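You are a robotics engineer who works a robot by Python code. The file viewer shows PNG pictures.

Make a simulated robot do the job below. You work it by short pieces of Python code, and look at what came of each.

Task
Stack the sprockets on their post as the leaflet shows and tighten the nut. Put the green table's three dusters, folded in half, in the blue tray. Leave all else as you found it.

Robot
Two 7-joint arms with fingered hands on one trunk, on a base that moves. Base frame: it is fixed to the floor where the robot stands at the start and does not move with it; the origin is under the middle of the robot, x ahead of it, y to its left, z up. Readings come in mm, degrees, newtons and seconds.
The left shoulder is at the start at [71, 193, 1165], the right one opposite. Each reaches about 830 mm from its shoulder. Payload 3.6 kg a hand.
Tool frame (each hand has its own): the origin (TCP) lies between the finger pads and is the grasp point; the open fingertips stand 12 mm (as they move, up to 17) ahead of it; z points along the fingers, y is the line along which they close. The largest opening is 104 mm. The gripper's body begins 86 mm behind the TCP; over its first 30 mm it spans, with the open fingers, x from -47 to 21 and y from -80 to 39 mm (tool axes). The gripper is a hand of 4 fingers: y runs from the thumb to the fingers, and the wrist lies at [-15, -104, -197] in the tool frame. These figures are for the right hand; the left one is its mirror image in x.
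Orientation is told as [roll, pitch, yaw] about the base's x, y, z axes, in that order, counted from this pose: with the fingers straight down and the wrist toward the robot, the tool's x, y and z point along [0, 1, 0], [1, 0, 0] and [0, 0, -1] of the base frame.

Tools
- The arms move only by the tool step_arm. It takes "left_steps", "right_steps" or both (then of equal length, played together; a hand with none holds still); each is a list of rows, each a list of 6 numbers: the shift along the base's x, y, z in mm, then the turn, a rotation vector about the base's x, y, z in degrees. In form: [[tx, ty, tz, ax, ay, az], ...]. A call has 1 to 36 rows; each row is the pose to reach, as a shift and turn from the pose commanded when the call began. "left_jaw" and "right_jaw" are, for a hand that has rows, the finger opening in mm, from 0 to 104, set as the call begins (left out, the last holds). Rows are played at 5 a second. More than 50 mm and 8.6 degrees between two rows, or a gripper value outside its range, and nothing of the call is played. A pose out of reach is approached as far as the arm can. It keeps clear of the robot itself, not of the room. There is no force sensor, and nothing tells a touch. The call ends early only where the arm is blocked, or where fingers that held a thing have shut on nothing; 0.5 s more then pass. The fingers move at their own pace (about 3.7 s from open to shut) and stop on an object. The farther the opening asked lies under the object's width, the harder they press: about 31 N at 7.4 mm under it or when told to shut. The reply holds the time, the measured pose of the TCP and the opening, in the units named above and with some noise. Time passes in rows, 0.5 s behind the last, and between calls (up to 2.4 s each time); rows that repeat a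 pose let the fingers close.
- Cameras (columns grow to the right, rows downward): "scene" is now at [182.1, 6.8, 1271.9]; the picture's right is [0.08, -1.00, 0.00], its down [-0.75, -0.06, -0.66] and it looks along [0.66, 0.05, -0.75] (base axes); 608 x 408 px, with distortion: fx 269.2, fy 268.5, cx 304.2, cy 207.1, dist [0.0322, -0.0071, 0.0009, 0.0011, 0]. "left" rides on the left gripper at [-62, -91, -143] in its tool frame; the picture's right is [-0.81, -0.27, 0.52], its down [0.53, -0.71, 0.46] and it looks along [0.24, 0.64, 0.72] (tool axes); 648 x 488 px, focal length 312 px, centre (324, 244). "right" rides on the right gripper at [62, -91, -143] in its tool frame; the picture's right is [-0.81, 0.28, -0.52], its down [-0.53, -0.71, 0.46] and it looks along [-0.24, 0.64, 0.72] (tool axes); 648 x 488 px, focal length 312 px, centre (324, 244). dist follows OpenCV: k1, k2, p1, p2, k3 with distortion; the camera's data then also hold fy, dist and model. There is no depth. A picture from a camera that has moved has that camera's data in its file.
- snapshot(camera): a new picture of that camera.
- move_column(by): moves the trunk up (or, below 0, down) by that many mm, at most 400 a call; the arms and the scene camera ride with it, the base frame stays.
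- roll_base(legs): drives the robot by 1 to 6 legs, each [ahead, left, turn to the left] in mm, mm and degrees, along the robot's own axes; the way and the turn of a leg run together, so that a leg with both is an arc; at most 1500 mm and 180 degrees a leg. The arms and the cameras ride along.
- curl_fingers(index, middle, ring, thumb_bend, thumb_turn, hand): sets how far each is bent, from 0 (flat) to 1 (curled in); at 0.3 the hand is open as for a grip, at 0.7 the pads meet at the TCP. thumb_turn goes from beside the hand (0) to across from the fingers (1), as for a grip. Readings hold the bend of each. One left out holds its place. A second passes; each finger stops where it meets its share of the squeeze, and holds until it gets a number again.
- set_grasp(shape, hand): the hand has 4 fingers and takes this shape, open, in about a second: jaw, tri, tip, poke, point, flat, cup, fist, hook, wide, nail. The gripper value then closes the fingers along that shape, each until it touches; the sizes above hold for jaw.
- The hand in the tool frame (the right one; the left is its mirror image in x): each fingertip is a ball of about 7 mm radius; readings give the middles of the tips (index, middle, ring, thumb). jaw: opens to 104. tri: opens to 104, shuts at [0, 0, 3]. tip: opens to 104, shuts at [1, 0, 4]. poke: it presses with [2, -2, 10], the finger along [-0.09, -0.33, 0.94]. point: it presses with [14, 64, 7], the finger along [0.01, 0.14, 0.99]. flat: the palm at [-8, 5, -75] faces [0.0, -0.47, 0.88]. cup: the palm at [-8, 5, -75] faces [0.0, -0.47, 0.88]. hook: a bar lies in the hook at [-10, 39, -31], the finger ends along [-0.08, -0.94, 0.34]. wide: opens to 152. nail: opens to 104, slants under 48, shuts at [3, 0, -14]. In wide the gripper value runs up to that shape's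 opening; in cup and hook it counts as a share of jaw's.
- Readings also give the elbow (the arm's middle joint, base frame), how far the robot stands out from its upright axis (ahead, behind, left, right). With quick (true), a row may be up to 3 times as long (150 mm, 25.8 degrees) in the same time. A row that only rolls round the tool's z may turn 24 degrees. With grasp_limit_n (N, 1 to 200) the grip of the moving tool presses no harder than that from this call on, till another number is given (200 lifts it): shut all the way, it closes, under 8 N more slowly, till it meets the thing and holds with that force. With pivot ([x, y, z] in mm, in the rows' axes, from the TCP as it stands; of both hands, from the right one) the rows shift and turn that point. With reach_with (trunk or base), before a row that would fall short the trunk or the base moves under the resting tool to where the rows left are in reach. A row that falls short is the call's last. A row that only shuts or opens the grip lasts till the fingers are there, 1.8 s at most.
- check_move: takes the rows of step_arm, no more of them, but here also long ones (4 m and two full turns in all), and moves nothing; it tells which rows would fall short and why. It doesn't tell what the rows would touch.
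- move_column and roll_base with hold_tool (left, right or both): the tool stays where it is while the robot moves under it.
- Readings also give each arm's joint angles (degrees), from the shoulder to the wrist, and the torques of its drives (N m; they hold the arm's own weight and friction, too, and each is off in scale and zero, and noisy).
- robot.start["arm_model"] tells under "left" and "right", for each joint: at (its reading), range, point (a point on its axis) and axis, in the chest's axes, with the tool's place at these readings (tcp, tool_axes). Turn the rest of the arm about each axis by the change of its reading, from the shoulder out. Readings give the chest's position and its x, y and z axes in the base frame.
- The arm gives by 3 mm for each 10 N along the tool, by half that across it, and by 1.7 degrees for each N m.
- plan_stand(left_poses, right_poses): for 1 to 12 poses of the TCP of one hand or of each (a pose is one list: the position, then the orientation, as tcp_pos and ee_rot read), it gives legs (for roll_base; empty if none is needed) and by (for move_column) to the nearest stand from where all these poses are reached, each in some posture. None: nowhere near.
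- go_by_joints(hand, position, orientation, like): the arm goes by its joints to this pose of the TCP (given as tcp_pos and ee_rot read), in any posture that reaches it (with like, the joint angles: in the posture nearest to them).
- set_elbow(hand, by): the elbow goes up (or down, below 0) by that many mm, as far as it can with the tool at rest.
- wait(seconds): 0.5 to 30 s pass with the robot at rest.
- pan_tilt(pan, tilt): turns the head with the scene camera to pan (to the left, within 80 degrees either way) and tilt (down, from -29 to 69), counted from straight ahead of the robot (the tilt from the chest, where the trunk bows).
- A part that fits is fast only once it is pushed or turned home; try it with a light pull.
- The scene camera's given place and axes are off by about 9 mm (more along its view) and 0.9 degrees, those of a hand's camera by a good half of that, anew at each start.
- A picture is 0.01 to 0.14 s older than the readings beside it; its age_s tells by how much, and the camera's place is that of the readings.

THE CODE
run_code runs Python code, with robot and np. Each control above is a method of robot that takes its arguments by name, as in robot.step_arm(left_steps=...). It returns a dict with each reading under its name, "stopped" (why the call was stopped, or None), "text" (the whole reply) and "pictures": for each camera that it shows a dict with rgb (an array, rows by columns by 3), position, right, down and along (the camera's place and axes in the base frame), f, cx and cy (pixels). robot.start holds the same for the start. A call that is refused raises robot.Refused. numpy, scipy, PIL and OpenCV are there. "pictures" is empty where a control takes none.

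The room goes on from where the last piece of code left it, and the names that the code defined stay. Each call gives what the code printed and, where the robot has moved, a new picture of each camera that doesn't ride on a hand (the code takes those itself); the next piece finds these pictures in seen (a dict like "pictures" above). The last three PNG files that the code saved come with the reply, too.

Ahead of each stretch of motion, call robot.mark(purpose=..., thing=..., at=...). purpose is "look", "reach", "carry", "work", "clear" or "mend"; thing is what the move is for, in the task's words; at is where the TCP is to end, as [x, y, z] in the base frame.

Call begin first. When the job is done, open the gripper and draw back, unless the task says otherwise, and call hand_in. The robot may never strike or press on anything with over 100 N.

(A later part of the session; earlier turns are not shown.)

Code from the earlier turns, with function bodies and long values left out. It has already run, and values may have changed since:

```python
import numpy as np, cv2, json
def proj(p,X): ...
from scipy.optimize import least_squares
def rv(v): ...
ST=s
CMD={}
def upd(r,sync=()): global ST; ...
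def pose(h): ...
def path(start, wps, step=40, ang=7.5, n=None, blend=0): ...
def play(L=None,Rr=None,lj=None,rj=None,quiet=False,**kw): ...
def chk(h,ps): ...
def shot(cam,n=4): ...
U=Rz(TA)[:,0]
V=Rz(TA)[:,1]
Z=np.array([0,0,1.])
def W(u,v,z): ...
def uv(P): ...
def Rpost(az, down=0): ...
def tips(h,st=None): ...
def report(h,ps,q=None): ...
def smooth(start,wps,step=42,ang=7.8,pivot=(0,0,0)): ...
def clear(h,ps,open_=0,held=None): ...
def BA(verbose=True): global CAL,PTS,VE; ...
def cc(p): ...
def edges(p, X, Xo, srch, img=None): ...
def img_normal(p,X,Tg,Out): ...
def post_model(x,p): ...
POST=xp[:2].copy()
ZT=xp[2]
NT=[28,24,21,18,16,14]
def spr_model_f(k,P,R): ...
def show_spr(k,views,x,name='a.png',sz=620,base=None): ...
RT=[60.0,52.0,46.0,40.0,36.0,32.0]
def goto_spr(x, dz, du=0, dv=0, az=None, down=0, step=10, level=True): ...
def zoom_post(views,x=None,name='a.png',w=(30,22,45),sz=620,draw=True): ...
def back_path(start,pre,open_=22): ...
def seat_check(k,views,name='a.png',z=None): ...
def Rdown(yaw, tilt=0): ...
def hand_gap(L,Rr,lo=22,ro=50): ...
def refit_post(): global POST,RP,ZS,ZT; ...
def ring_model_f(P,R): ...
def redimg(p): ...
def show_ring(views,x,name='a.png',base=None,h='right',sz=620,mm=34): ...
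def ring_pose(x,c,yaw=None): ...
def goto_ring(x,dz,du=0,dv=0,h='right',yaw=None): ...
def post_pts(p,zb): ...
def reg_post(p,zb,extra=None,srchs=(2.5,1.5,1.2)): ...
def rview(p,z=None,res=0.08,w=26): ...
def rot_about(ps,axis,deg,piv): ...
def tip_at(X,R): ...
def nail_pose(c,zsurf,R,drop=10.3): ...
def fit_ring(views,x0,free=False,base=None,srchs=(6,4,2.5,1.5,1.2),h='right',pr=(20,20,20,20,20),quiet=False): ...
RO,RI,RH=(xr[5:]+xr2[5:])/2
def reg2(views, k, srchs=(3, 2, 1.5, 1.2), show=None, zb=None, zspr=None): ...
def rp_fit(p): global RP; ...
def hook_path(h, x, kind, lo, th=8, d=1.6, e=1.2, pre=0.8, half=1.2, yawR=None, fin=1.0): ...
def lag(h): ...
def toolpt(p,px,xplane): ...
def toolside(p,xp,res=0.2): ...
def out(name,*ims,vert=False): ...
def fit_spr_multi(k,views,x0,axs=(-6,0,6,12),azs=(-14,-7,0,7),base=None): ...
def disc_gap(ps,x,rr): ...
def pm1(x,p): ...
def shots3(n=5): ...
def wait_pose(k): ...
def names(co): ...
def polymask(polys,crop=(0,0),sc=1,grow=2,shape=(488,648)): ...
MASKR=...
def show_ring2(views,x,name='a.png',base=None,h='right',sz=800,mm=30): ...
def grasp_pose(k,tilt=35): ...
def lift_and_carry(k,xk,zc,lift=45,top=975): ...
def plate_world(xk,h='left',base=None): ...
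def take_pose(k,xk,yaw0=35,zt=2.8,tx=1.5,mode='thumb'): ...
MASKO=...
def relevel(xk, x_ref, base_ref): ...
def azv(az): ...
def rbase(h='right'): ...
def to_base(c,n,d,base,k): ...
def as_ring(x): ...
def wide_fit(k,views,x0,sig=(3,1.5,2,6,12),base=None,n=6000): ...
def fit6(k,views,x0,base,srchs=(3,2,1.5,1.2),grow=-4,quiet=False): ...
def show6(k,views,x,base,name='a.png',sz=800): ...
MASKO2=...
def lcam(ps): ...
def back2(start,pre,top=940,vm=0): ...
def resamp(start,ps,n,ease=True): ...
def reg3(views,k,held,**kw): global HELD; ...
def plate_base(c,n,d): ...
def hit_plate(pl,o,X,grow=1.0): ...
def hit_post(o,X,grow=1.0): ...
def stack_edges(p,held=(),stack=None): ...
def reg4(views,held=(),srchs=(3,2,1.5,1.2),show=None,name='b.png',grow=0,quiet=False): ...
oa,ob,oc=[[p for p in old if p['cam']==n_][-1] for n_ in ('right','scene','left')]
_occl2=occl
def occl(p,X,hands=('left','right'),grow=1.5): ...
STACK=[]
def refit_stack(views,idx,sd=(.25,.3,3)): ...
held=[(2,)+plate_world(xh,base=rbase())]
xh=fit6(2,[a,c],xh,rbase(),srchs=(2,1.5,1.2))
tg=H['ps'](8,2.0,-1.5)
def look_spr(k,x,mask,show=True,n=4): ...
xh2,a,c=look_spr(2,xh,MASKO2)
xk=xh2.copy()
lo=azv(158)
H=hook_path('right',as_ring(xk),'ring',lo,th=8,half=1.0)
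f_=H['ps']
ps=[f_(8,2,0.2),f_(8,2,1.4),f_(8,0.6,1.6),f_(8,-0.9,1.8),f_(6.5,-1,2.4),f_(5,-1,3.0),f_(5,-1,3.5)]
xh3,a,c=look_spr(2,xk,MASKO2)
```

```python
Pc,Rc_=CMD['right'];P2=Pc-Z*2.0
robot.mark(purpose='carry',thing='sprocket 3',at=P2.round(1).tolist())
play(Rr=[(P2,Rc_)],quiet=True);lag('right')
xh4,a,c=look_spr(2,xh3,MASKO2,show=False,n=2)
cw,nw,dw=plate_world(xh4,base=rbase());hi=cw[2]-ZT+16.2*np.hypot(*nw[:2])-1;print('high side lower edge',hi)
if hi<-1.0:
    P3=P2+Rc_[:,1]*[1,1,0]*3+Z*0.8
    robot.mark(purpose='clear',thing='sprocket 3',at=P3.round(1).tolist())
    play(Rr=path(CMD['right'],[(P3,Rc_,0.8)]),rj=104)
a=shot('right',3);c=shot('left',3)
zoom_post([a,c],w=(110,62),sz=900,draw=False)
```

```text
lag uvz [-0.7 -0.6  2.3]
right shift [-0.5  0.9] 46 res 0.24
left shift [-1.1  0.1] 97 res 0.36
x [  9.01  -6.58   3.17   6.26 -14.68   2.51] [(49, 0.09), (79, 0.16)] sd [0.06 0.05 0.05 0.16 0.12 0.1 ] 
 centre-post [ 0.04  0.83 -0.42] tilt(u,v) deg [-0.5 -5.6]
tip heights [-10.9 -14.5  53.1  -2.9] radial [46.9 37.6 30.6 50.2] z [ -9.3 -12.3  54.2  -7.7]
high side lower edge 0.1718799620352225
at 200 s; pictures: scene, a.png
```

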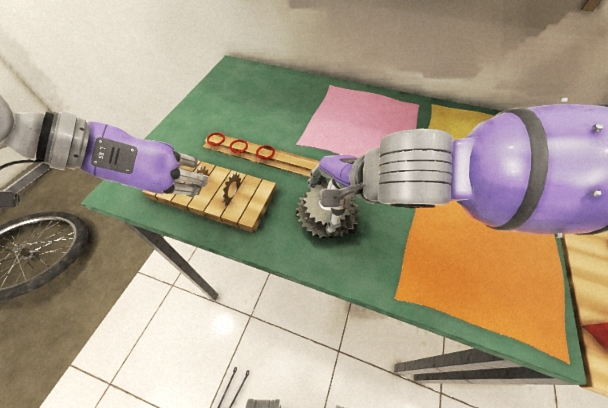

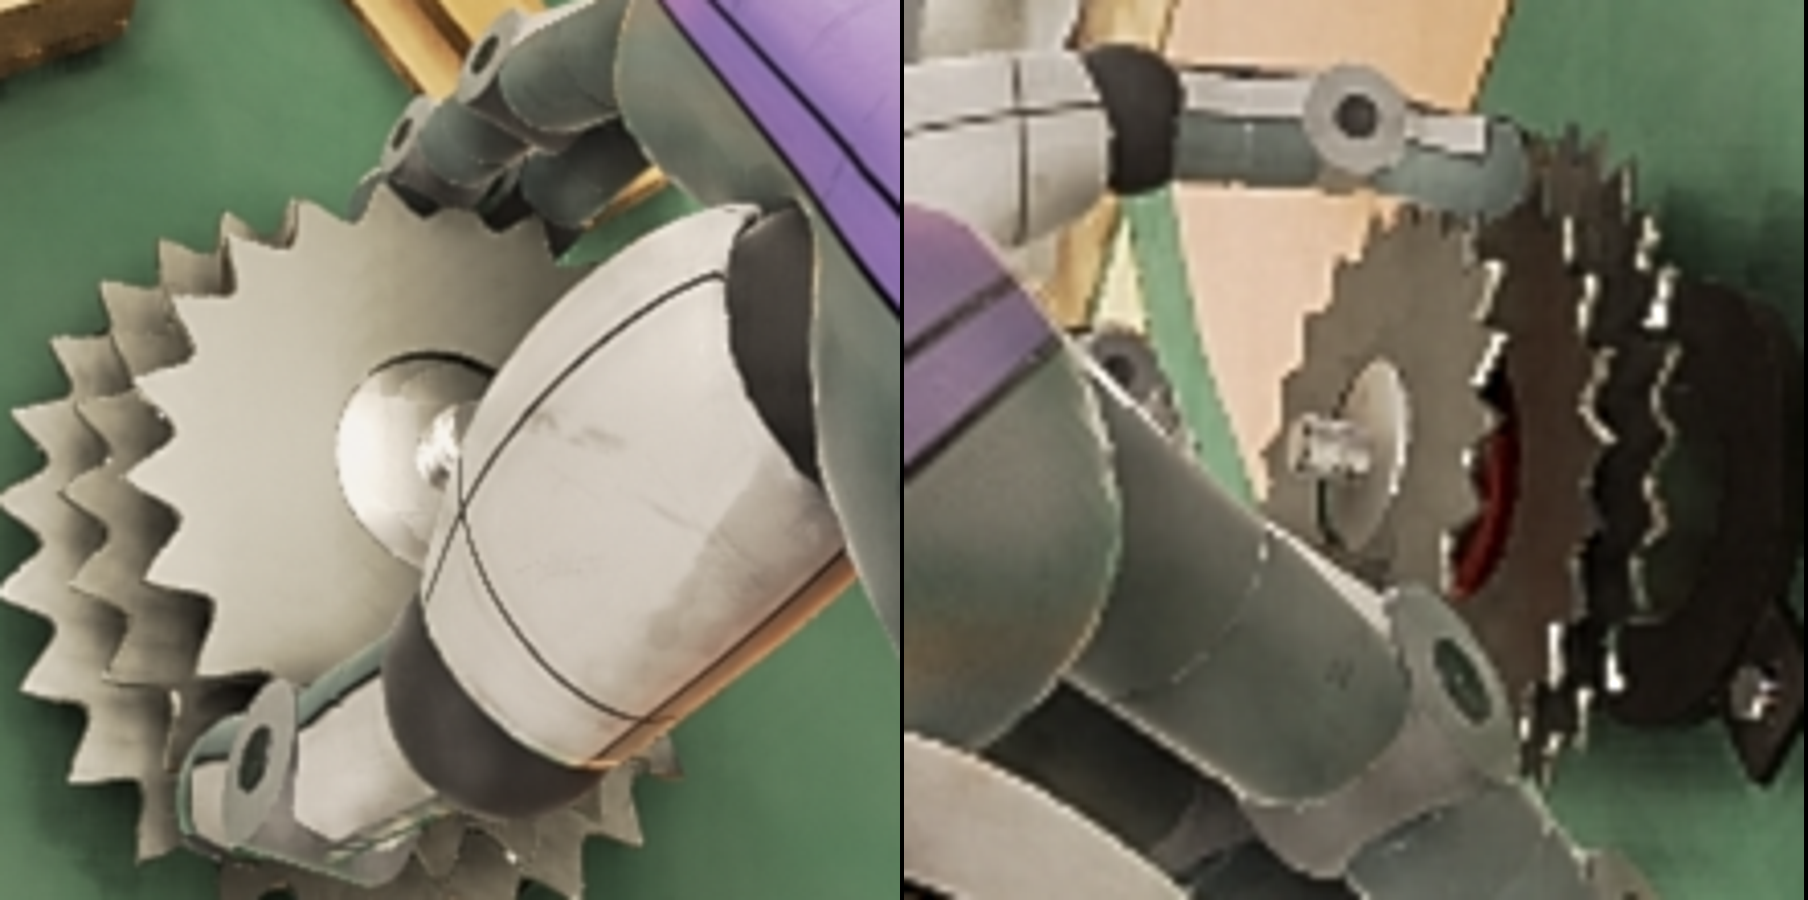

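```python
P3=P2+Z*1.3
robot.mark(purpose='clear',thing='sprocket 3',at=P3.round(1).tolist())
play(Rr=[(P3,Rc_)],quiet=True);lag('right');print(ST['right_bend'])
r=upd(robot.curl_fingers(index=0.3,middle=0.3,hand='right'));print(r['stopped'],ST['right_bend'],np.array(ST['right_fingertips']));lag('right')
a=shot('right',3);c=shot('left',3)
zoom_post([a,c],w=(110,62),sz=900,draw=False)
```

```text
lag uvz [-0.6 -0.6  1. ]
[0.4, 0.44, 1.0, 0.4, 0.99]
None [0.39, 0.29, 1.0, 0.39, 0.98] [[  9.5  46.9   5.6]
 [ -8.4  60.9   2.1]
 [-25.2  -3.6 -65.3]
 [ -0.3 -48.6   2.9]]
lag uvz [-0.7  0.4 -0.3]
at 201 s; pictures: scene, a.png
```

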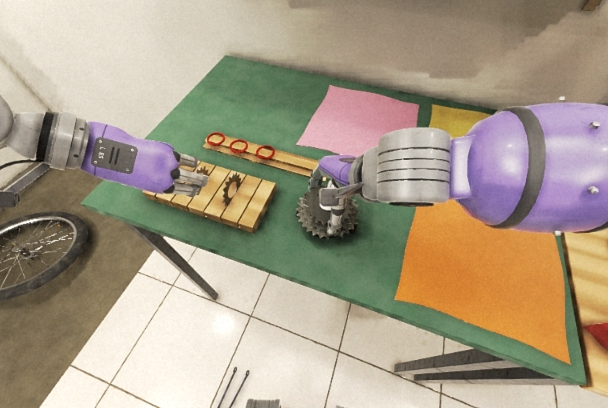

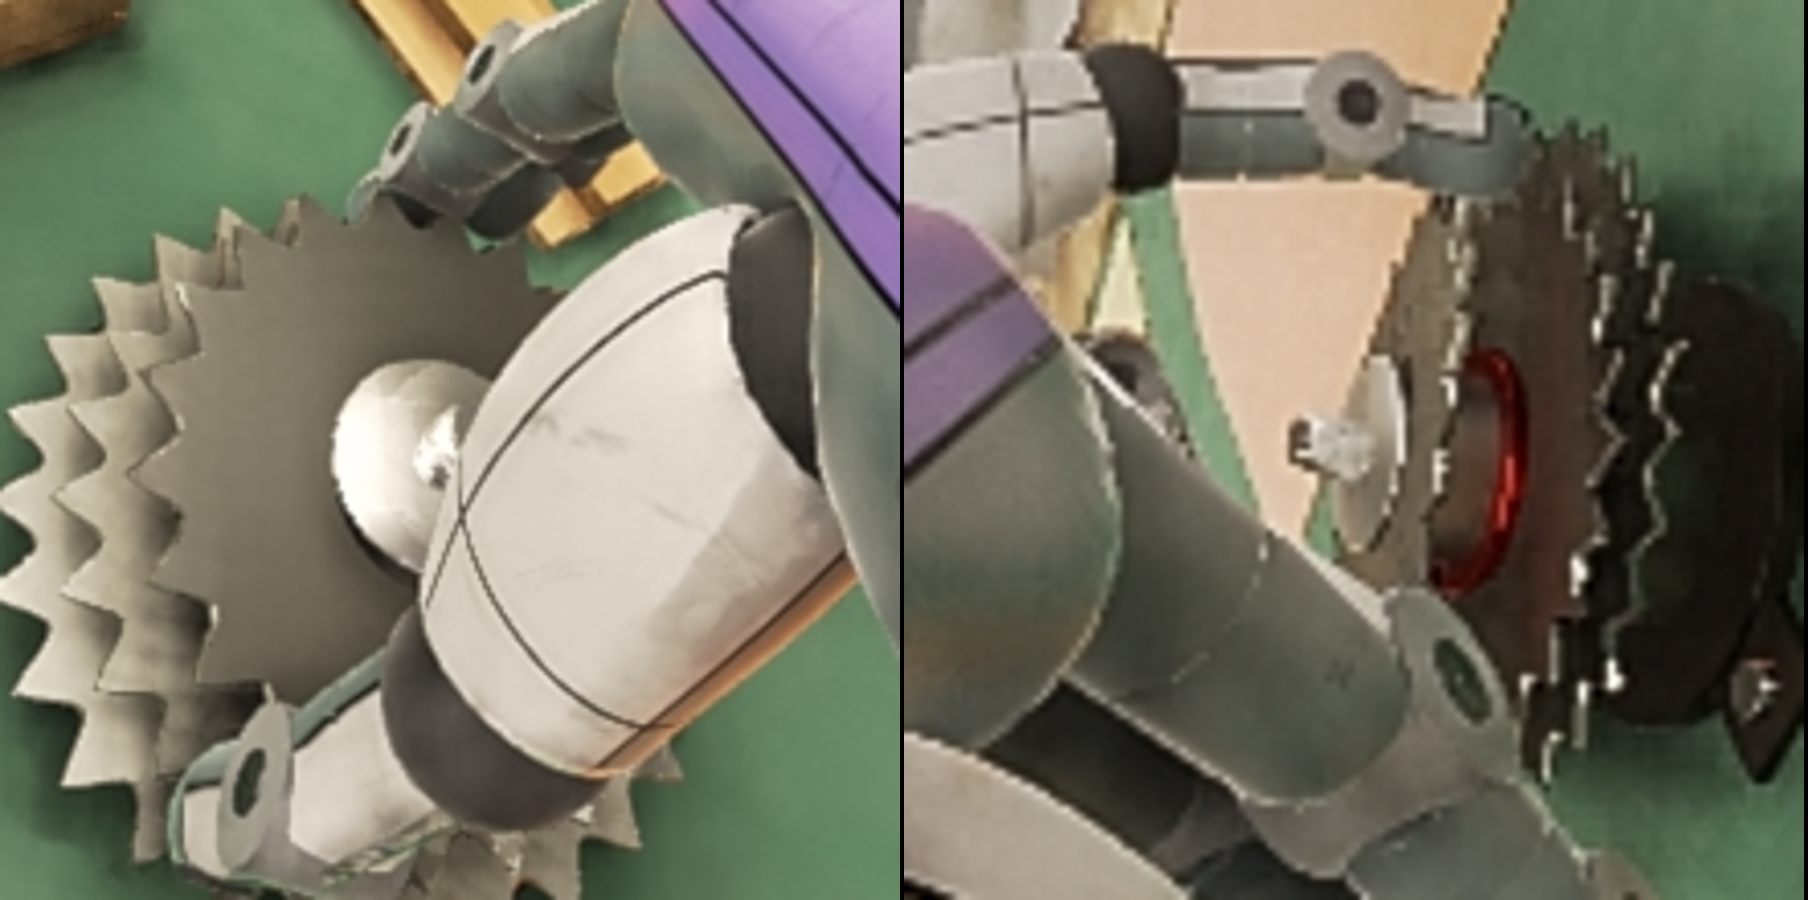

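```python
print(r['text'][:1500])
a['mask']=MASKO2
def fit_on_post(k,views,z0=-3,sig=(.6,2,.6,8,8),n=6000,held_reg=True):
    bs=(W(*POST,ZT+z0),Rpost(0))
    x=wide_fit(k,views,np.r_[np.zeros(6),RT[k],8.54,16.19],sig=sig,base=bs,n=n)
    reg4(views,[(k,)+plate_world(x,base=bs)]);x=fit6(k,views,x,bs,srchs=(2,1.5,1.2));show6(k,views,x,bs,sz=min(900,1950//len(views)))
    return plate_world(x,base=bs)
cw,nw,dw=fit_on_post(2,[a,c])
T_=tips('right');print('tip heights',((T_-cw)@nw).round(1),'radial',np.linalg.norm(np.cross(T_-cw,nw),axis=1).round(1),'z',(T_[:,2]-ZT).round(1),uv(T_-cw).round(0))
```

```text
time: 201.5
left_tcp_pos: [628.3, -156.1, 915.9]
left_ee_rot: [35.1, 0.1, -8.0]
left_gripper_width: 17.9
left_shape: tri
left_bend: [0.63, 0.63, 0.95, 0.63, 1.0]
left_fingertips: [[-9.2, 16.0, 3.9], [8.4, 15.3, 3.3], [25.2, -7.4, -55.6], [-0.1, -16.8, 3.0]]
left_joint angles: [71.0, 83.7, -55.6, 122.0, 113.4, -41.9, -96.8]
left_joint torques: [6.72, 8.51, 6.95, 1.17, 0.34, 0.49, 0.0]
left_elbow: [390.1, -501.0, 1133.0]
right_tcp_pos: [850.9, -125.6, 854.9]
right_ee_rot: [10.8, 2.3, 115.5]
right_gripper_width: 80.3
right_shape: fingers
right_bend: [0.39, 0.29, 1.0, 0.39, 0.98]
right_fingertips: [[9.5, 46.9, 5.6], [-8.4, 60.9, 2.1], [-25.2, -3.6, -65.3], [-0.3, -48.6, 2.9]]
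right_joint angles: [104.5, 38.5, -98.3, 123.8, -140.8, 63.1, -97.6]
right_joint torques: [12.54, 0.09, 6.6, 2.47, -0.39, -0.18, 0.03]
right_elbow: [1225.0, -198.0, 1098.0]
trunk travel left (down, up): [-399.0, 137.0]
robot x, y, heading: [899.9, -566.1, 96.8]
stands out: [520.0, 260.0, 570.0, 430.0]
chest position: [894.9, -510.0, 1174.3]
chest axes: [[-0.1037, 0.8735, -0.4757], [-0.993, -0.118, -0.0001], [-0.0562, 0.4723, 0.8796]]
head pan, tilt: [4.9, 57.9]
-19.13 [-0.1 -0.4  0.1  0.8  8.6  2.3]
-19.13 [-0.1 -0.4  0.1  0.8  8.6  2.3]
-19.13 [-0.1 -0.5  0.1  0.8  8.6  2.3]
right shift [-0.8  1. ] 51 res 0.24
left shift [-0.9 -0. ] 129 res 0.31
x [-0.25 -0.35  0.76 -1.48  7.42  1.64] [(46, 0.29), (68, 0.51)] sd [0.06 0.09 0.08 0.2  0.21 0.15] 
 centre-post [-0.25  0.76 -2.65] tilt(u,v) deg [7.4  1.48]
tip heights [-13.8 -12.7  58.9  -3.2] radial [47.3 57.6 20.7 52.2] z [-11.9 -12.4  53.2  -7.3] [[-41.  26.  -9.]
 [-33.  48. -10.]
 [ 25.  12.  56.]
 [ 20. -48.  -5.]]
at 201 s; pictures: a.png
```

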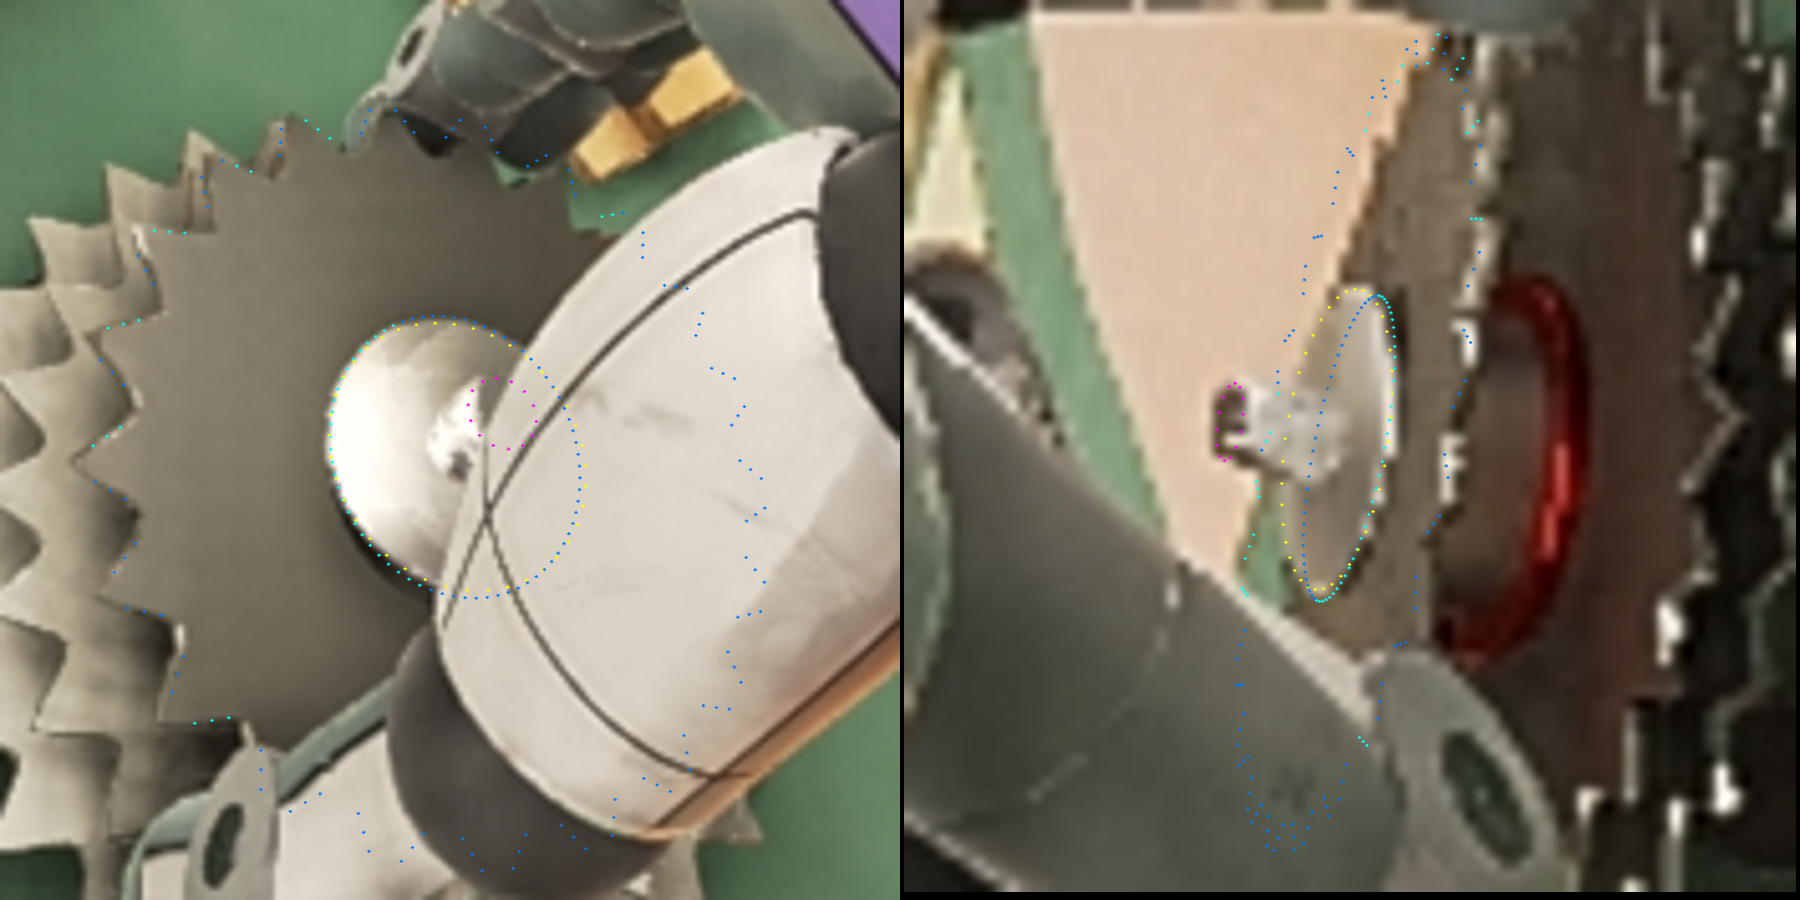

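```python
robot.mark(purpose='clear',thing='sprocket 3',at=P3.round(1).tolist())
play(Rr=[CMD['right']],rj=104);print(ST['right_shape'],np.array(ST['right_fingertips']))
a=shot('right',3);c=shot('left',3)
zoom_post([a,c],w=(110,62),sz=900,draw=False)
```

```text
t 202.8 stopped None base [899.9, -566.1, 96.8] chest [895.0, -510.1, 1174.4]
right [851.2, -125.8, 855.1] [10.8, 2.3, 115.5] w 98.3 q [104.5, 38.5, -98.3, 123.8, -140.8, 63.1, -97.6] elb [1225.0, -198.0, 1098.0]
tri [[  7.7  57.    2.4]
 [ -9.1  59.7   3.8]
 [-24.3  -7.  -56.7]
 [ -0.7 -60.6   1.7]]
at 203 s; pictures: scene, a.png
```

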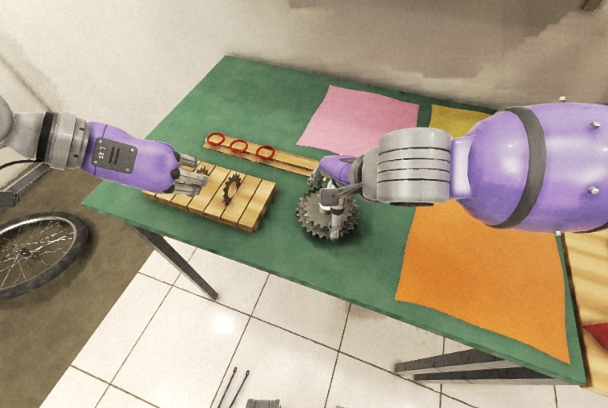

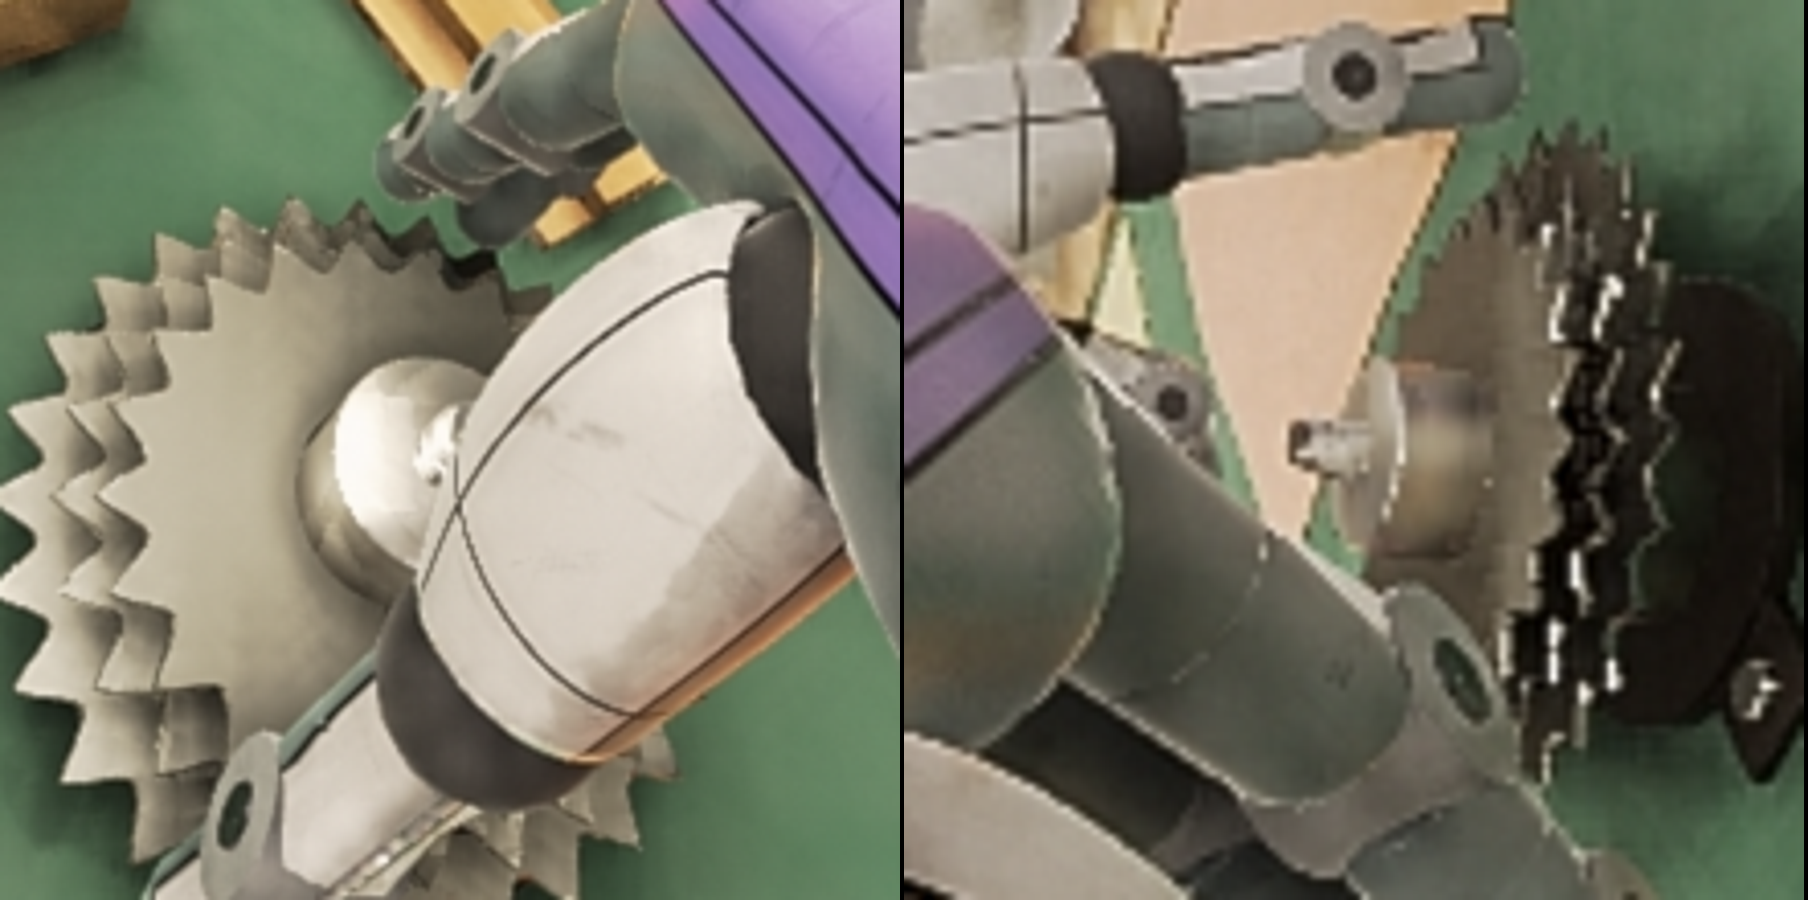

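```python
a['mask']=MASKO
def add_seated(k,views,z):
    bs=(W(*POST,ZT+z),Rpost(0))
    x=wide_fit(k,views,np.r_[np.zeros(6),RT[k],8.54,16.19],sig=(.3,.4,.3,.5,.5),base=bs,n=400)
    STACK.append((k,)+plate_world(np.r_[0,0,0,0,0,x[5]],base=bs));reg4(views);refit_stack(views,[len(STACK)-1]);reg4(views,show=64)
    k_,c_,n_,d_=STACK[-1];bs=plate_base(c_,n_,d_);x=fit6(k,views,np.r_[np.zeros(6),RT[k],8.54,16.19],bs,srchs=(1.5,1.2))
add_seated(2,[a,c],-15.9)
print({k:uv(v).round(1) for k,v in PTS.items() if k.startswith('ring')})
Rd=Rdown(24);MIDT=np.array([-0.3,0,4.6])
Pgr=PTS['ring2']-Rd@MIDT
Pc,Rc_=CMD['right']
ps=smooth(CMD['right'],[(Pc+Z*30,Rc_),(W(790,60,900),Rdown(28)),(Pgr+Z*50,Rd),(Pgr+Z*28,Rd)],step=40)
report('right',ps+[(Pgr,Rd)]);hand_gap([CMD['left']],ps+[(Pgr,Rd)],20,80);clear('right',ps[1:]+[(Pgr,Rd)],70);chk('right',ps+[(Pgr,Rd)])
```

```text
-19.39 [ 0.3 -1.4  0.3  1.5 -5.2  6.4]
-19.39 [ 0.3 -1.4  0.3  1.5 -5.2  6.4]
-19.39 [ 0.3 -1.4  0.3  1.5 -5.2  6.4]
right shift [-0.7  0.8] 130 res 0.33
left shift [-0.8 -0.3] 163 res 0.38
part 2 [  0.   -0.1 -16.1] [ 0.   0.2 -0.1 -0.4] [np.int64(34), np.int64(32)]
right shift [-0.6  0.7] 130 res 0.25
left shift [-0.9 -0.3] 165 res 0.35
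x [ 0.1   0.3  -0.12 -0.21  0.06  0.17] [(59, 0.17), (82, 0.39)] sd [0.05 0.07 0.05 0.15 0.14 0.09] 
 centre-post [  0.09  -0.27 -16.45] tilt(u,v) deg [0.08 0.2 ]
{'ring0': array([560.9, 117.1, 813.5]), 'ring1': array([621.9, 114. , 813.5]), 'ring2': array([687.5, 116.7, 813.5]), 'ring3': array([745.5, 116.3, 813.5]), 'ring4': array([812.3, 116.6, 813.5])}
n 9 worst 0.0 margin 18 q [ 104.   -3.  -99.   62. -135.   61. -108.] maxdq 12.0 elb [1017.  -37. 1086.] min elb z 1086.0
hand gap 22
clear hand-rack 22 hand-table 7 hand-post 24 | disc-rack 999 disc-post 999
every row is in reach
right fingertips at the last pose, as now bent (base frame): [[673.0, 72.0, 815.0], [689.0, 80.0, 814.0], [723.0, 20.0, 875.0], [713.0, -38.0, 816.0]]
at 203 s; pictures: scene, b.png
```

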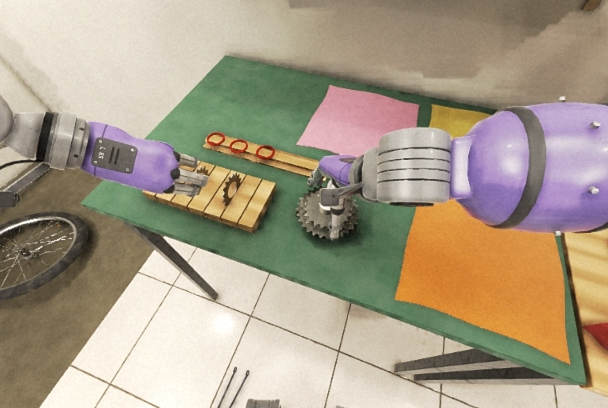

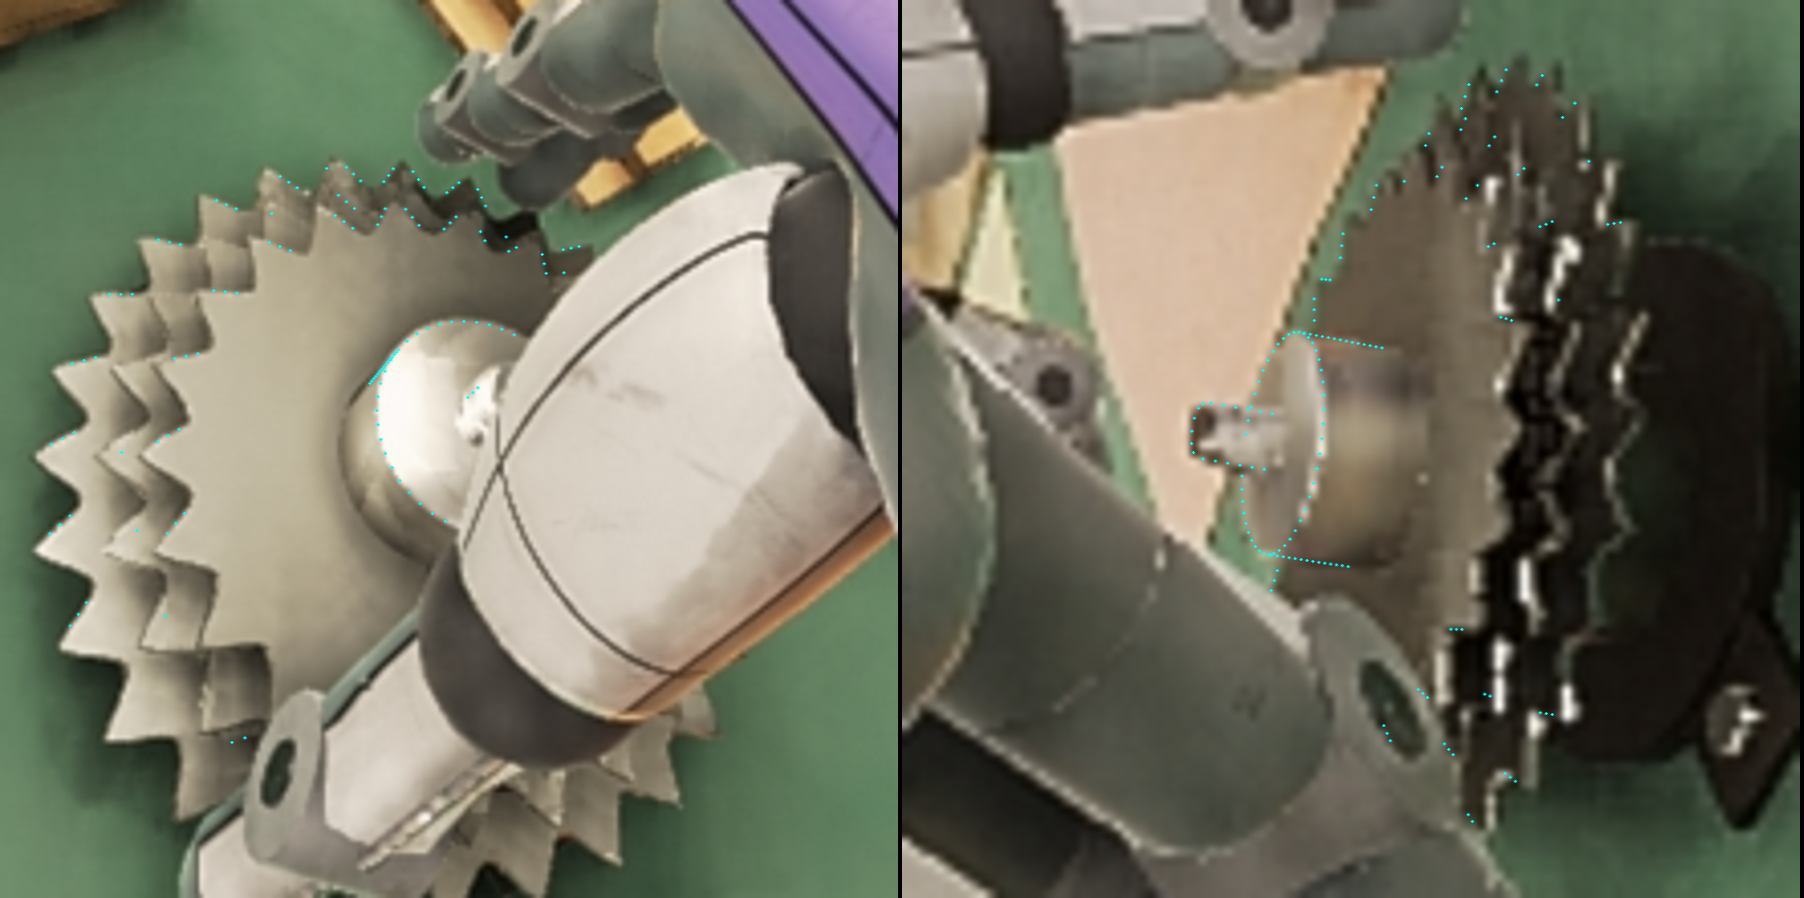

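```python
robot.mark(purpose='reach',thing='spacer',at=Pgr.round(1).tolist())
play(Rr=ps,rj=56)
a=shot('right',4);c=shot('left',3);b=shot('scene',3)
bs=(PTS['ring2'],Rdown(0))
xq=fit_ring([a],np.zeros(5),base=bs,pr=(5,5,.3,.3,.3));print('offset uv',uv(bs[1]@xq[:3]));show_ring2([a,c],xq,base=bs,sz=600)
print(np.array(ST['right_fingertips']));lag('right')
```

```text
t 204.8 stopped None base [899.9, -566.1, 96.8] chest [895.1, -510.1, 1174.8]
right [696.1, 19.4, 846.9] [-0.2, 0.0, 105.9] w 55.4 q [106.4, -2.6, -96.0, 65.1, -134.0, 64.5, -109.0] elb [1006.0, -174.0, 1098.0]
x [-0.67 -0.23 -0.06  0.02 -0.02 20.75 16.14  2.41  0.46] [(136, 0.36)] 
 centre-post [-178.52  115.95  -47.61] tilt(u,v) [-0.02  0.02]
offset uv [ 0.7 -0.2  0.1]
[[  9.1  35.    3.3]
 [ -9.6  35.3   4. ]
 [-25.4  -8.4 -56. ]
 [ -0.1 -36.5   3.1]]
lag uvz [-0.6 -0.5  0.8]
at 205 s; pictures: scene, a.png
```

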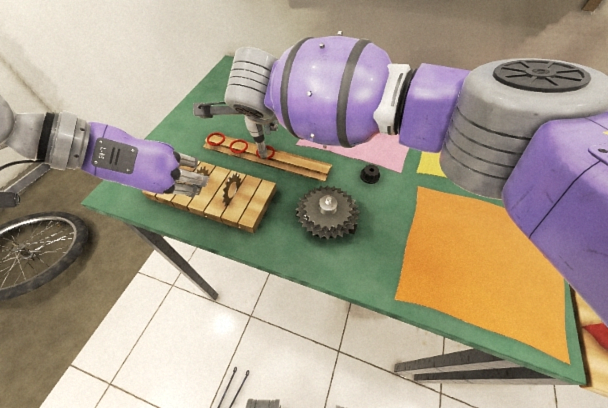

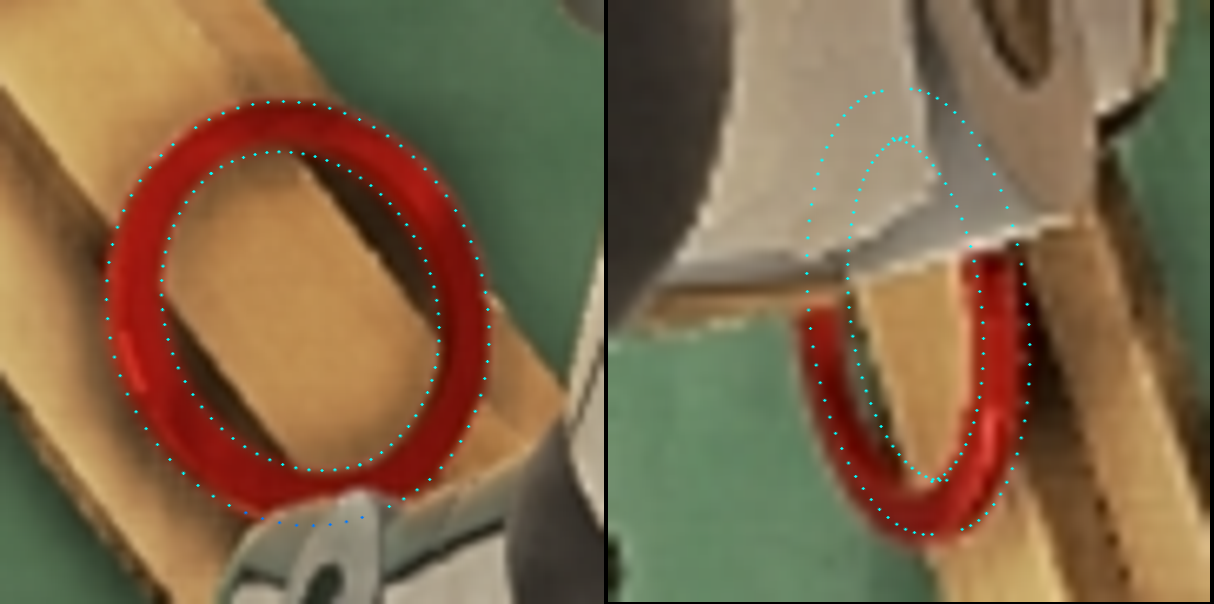

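```python
def look_ring(x,mask=None,outer=False,n=4,show=True,h='right'):
    a=shot('right',n);c=shot('left',n);a['mask']=MASKR if mask is None else mask
    P,R=pose(h);hl=lambda x:[(-1,P+R@x[:3],-(R@rv([x[3],x[4],0]))[:,2],V)]
    fr=fit_ringO if outer else fit_ring
    x=fr([a,c],x,srchs=(4,2.5,1.5),quiet=True);reg4([a,c],hl(x));x=fr([a,c],x,srchs=(2,1.5,1.2))
    if show: show_ring2([a,c],x)
    return x,a,c
def ring_hover(x,lo,th=8,off=1.2,dep=-3,yaw=30,half=1.3):
    R=rv(np.cross(Z,lo)*th)@Rdown(yaw)@rv([x[3],x[4],0]).T;c=W(*POST,ZT)+lo*off+Z*(half-dep+16.2*np.sin(np.radians(th)))
    return c-R@x[:3],R
Pg2=Pgr+U*1.0+V*0.1
ps=path(CMD['right'],[(Pg2+Z*8,Rd,20),(Pg2,Rd,8)])
play(Rr=ps,quiet=True)
play(Rr=[(Pg2,Rd)]*2,rj=30,grasp_limit_n=12,quiet=True)
print(np.array(ST['right_fingertips']),ST['right_gripper_width']);lag('right')
assert 32<ST['right_gripper_width']<40
x0=np.r_[-0.8,0.2,3.9,0.8,-0.7,RO,RI,RH];lo=azv(-30)
P1,R1=ring_hover(x0,lo)
robot.mark(purpose='carry',thing='spacer',at=P1.round(1).tolist())
Pa,Ra=CMD['right']
ps=path(CMD['right'],[(Pa+Z*8,Ra,8)])
ps+=smooth(ps[-1],[(Pa+Z*45+U*5,Ra),((Pa+P1)/2*[1,1,0]+Z*895+V*12,Rdown(27)),(P1+Z*22,R1)],step=38)
ps+=path(ps[-1],[(P1+Z*8,R1,14),(P1,R1,8)])
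clear('right',ps[2:],36);hand_gap([CMD['left']],ps);report('right',ps)
play(Rr=ps)
print(np.array(ST['right_fingertips']));lag('right')
xr,a,c=look_ring(x0)
```

```text
[[  9.3  25.7   2.9]
 [ -9.1  24.8   3.8]
 [-24.6  -6.1 -62.2]
 [  0.  -24.9   3.2]] 35.1
lag uvz [-0.3  0.1 -0.2]
clear hand-rack 67 hand-table 57 hand-post 5 | disc-rack 999 disc-post 999
hand gap 25
n 10 worst 0.1 margin 20 q [ 109.   32.  -97.  121. -132.   77. -100.] maxdq 11.0 elb [1203.  -11. 1118.] min elb z 1087.0
t 209.4 stopped None base [899.9, -566.1, 96.8] chest [895.2, -510.2, 1174.9]
right [857.0, -119.5, 871.3] [0.9, 7.2, 111.8] w 35.9 q [109.4, 31.7, -97.4, 120.8, -132.1, 76.5, -99.1] elb [1190.0, -179.0, 1118.0]
[[  9.3  25.7   2.9]
 [ -9.1  24.8   3.8]
 [-25.   -5.2 -66.1]
 [  0.  -24.9   3.2]]
lag uvz [-0.  -0.6 -0.4]
right shift [-0.   1.1] 121 res 0.27
left shift [-0.9 -0.5] 141 res 0.37
x [ 0.01  1.42  3.97  2.2   0.55 20.75 16.14  2.41  0.15  0.21] [(72, 0.21), (105, 0.32)] 
 centre-post [-1.94  1.12  5.96] tilt(u,v) [-3.4   8.84]
at 209 s; pictures: scene, a.png
```

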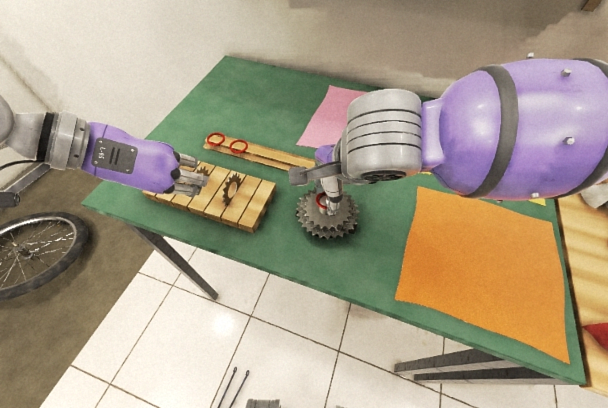

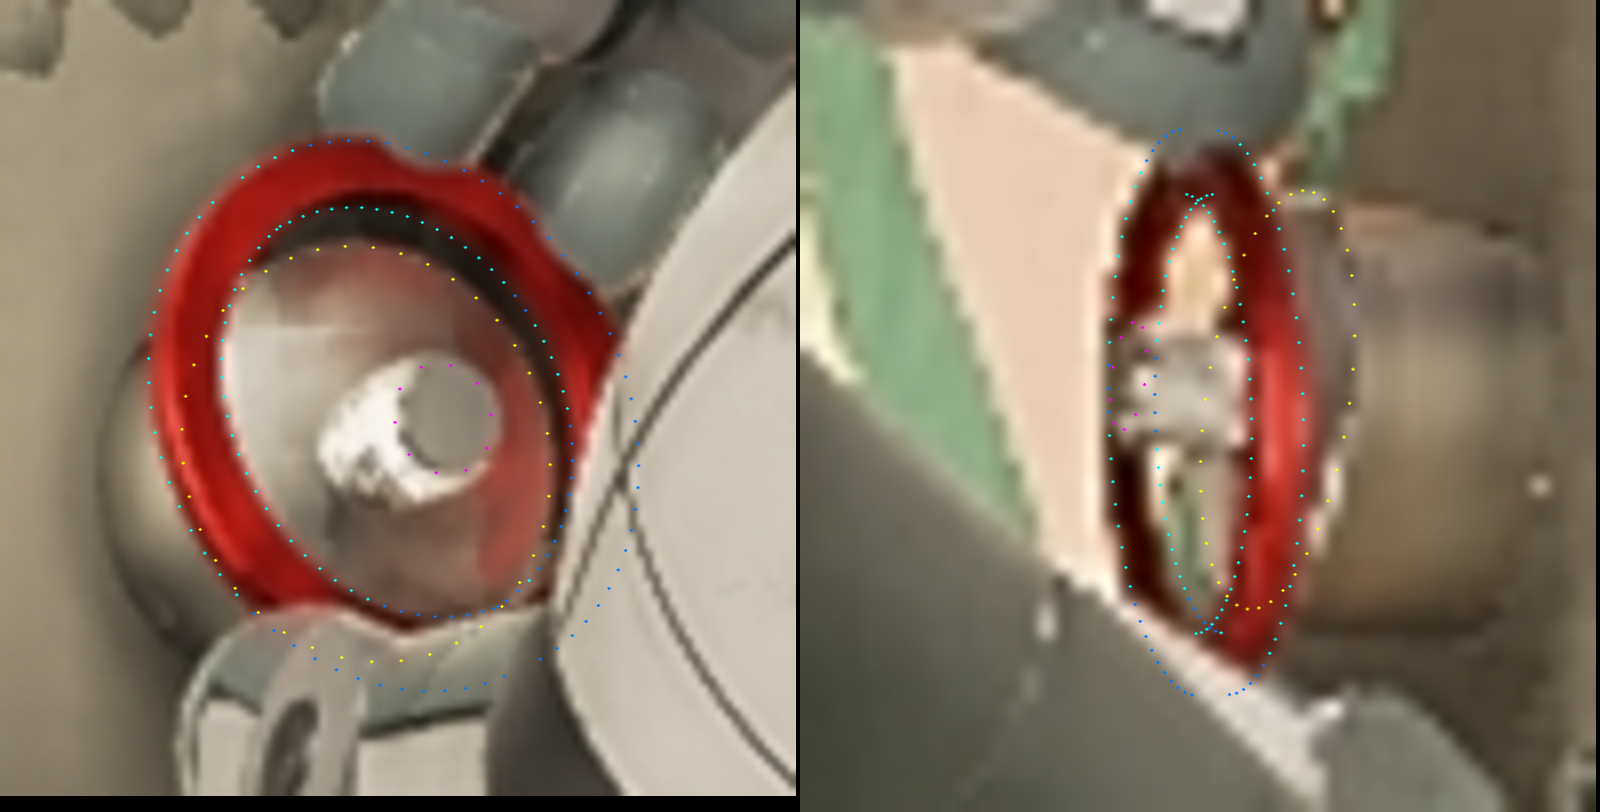

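```python
xs=xr.copy();xs[3:5]*=.7
H=hook_path('right',xs,'ring',lo,half=1.3);f_=H['ps']
ps=[f_(8,1.4,-1.0)]+H['engage']+H['draw']+H['level']
robot.mark(purpose='carry',thing='spacer',at=(ps[-1][0]-Z*5).round(1).tolist())
play(Rr=ps,quiet=True);e=lag('right');print(np.array(ST['right_fingertips']))
x2,a,c=look_ring(xr,outer=True)
P_,R_=pose('right');zc=(P_+R_@x2[:3])[2]-ZT;print('zc',zc)
if e[2]<0.9 and zc<-0.7:
    Pc,Rc_=CMD['right'];play(Rr=path(CMD['right'],[(Pc-Z*(6.6+zc),Rc_,3)]));lag('right')
    a=shot('right',3);c=shot('left',3);zoom_post([a,c],w=(60,40),sz=700,draw=False,name='b.png')
```

```text
lag uvz [-0.4 -0.5  0.1]
[[  9.3  25.7   2.9]
 [ -9.1  24.8   3.8]
 [-25.   -5.2 -66.1]
 [ -0.5 -25.    2.7]]
right shift [-0.2  1.1] 96 res 0.16
left shift [-1.1 -0.1] 113 res 0.35
x [-0.36  1.8   4.44 -0.66  0.12 20.75 16.14  2.41  0.22  0.21] [(23, 0.24), (41, 0.1)] 
 centre-post [-0.02  0.19 -1.3 ] tilt(u,v) [ 0.66 -2.11]
zc -1.3033891997249611
t 212.0 stopped None base [899.9, -566.1, 96.8] chest [895.0, -510.2, 1174.9]
right [858.6, -121.6, 859.7] [-0.6, -1.5, 112.1] w 34.7 q [106.5, 32.6, -101.0, 126.1, -147.4, 78.4, -92.9] elb [1195.0, -184.0, 1103.0]
lag uvz [-0.5 -0.3  0.8]
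at 212 s; pictures: scene, a.png, b.png
```

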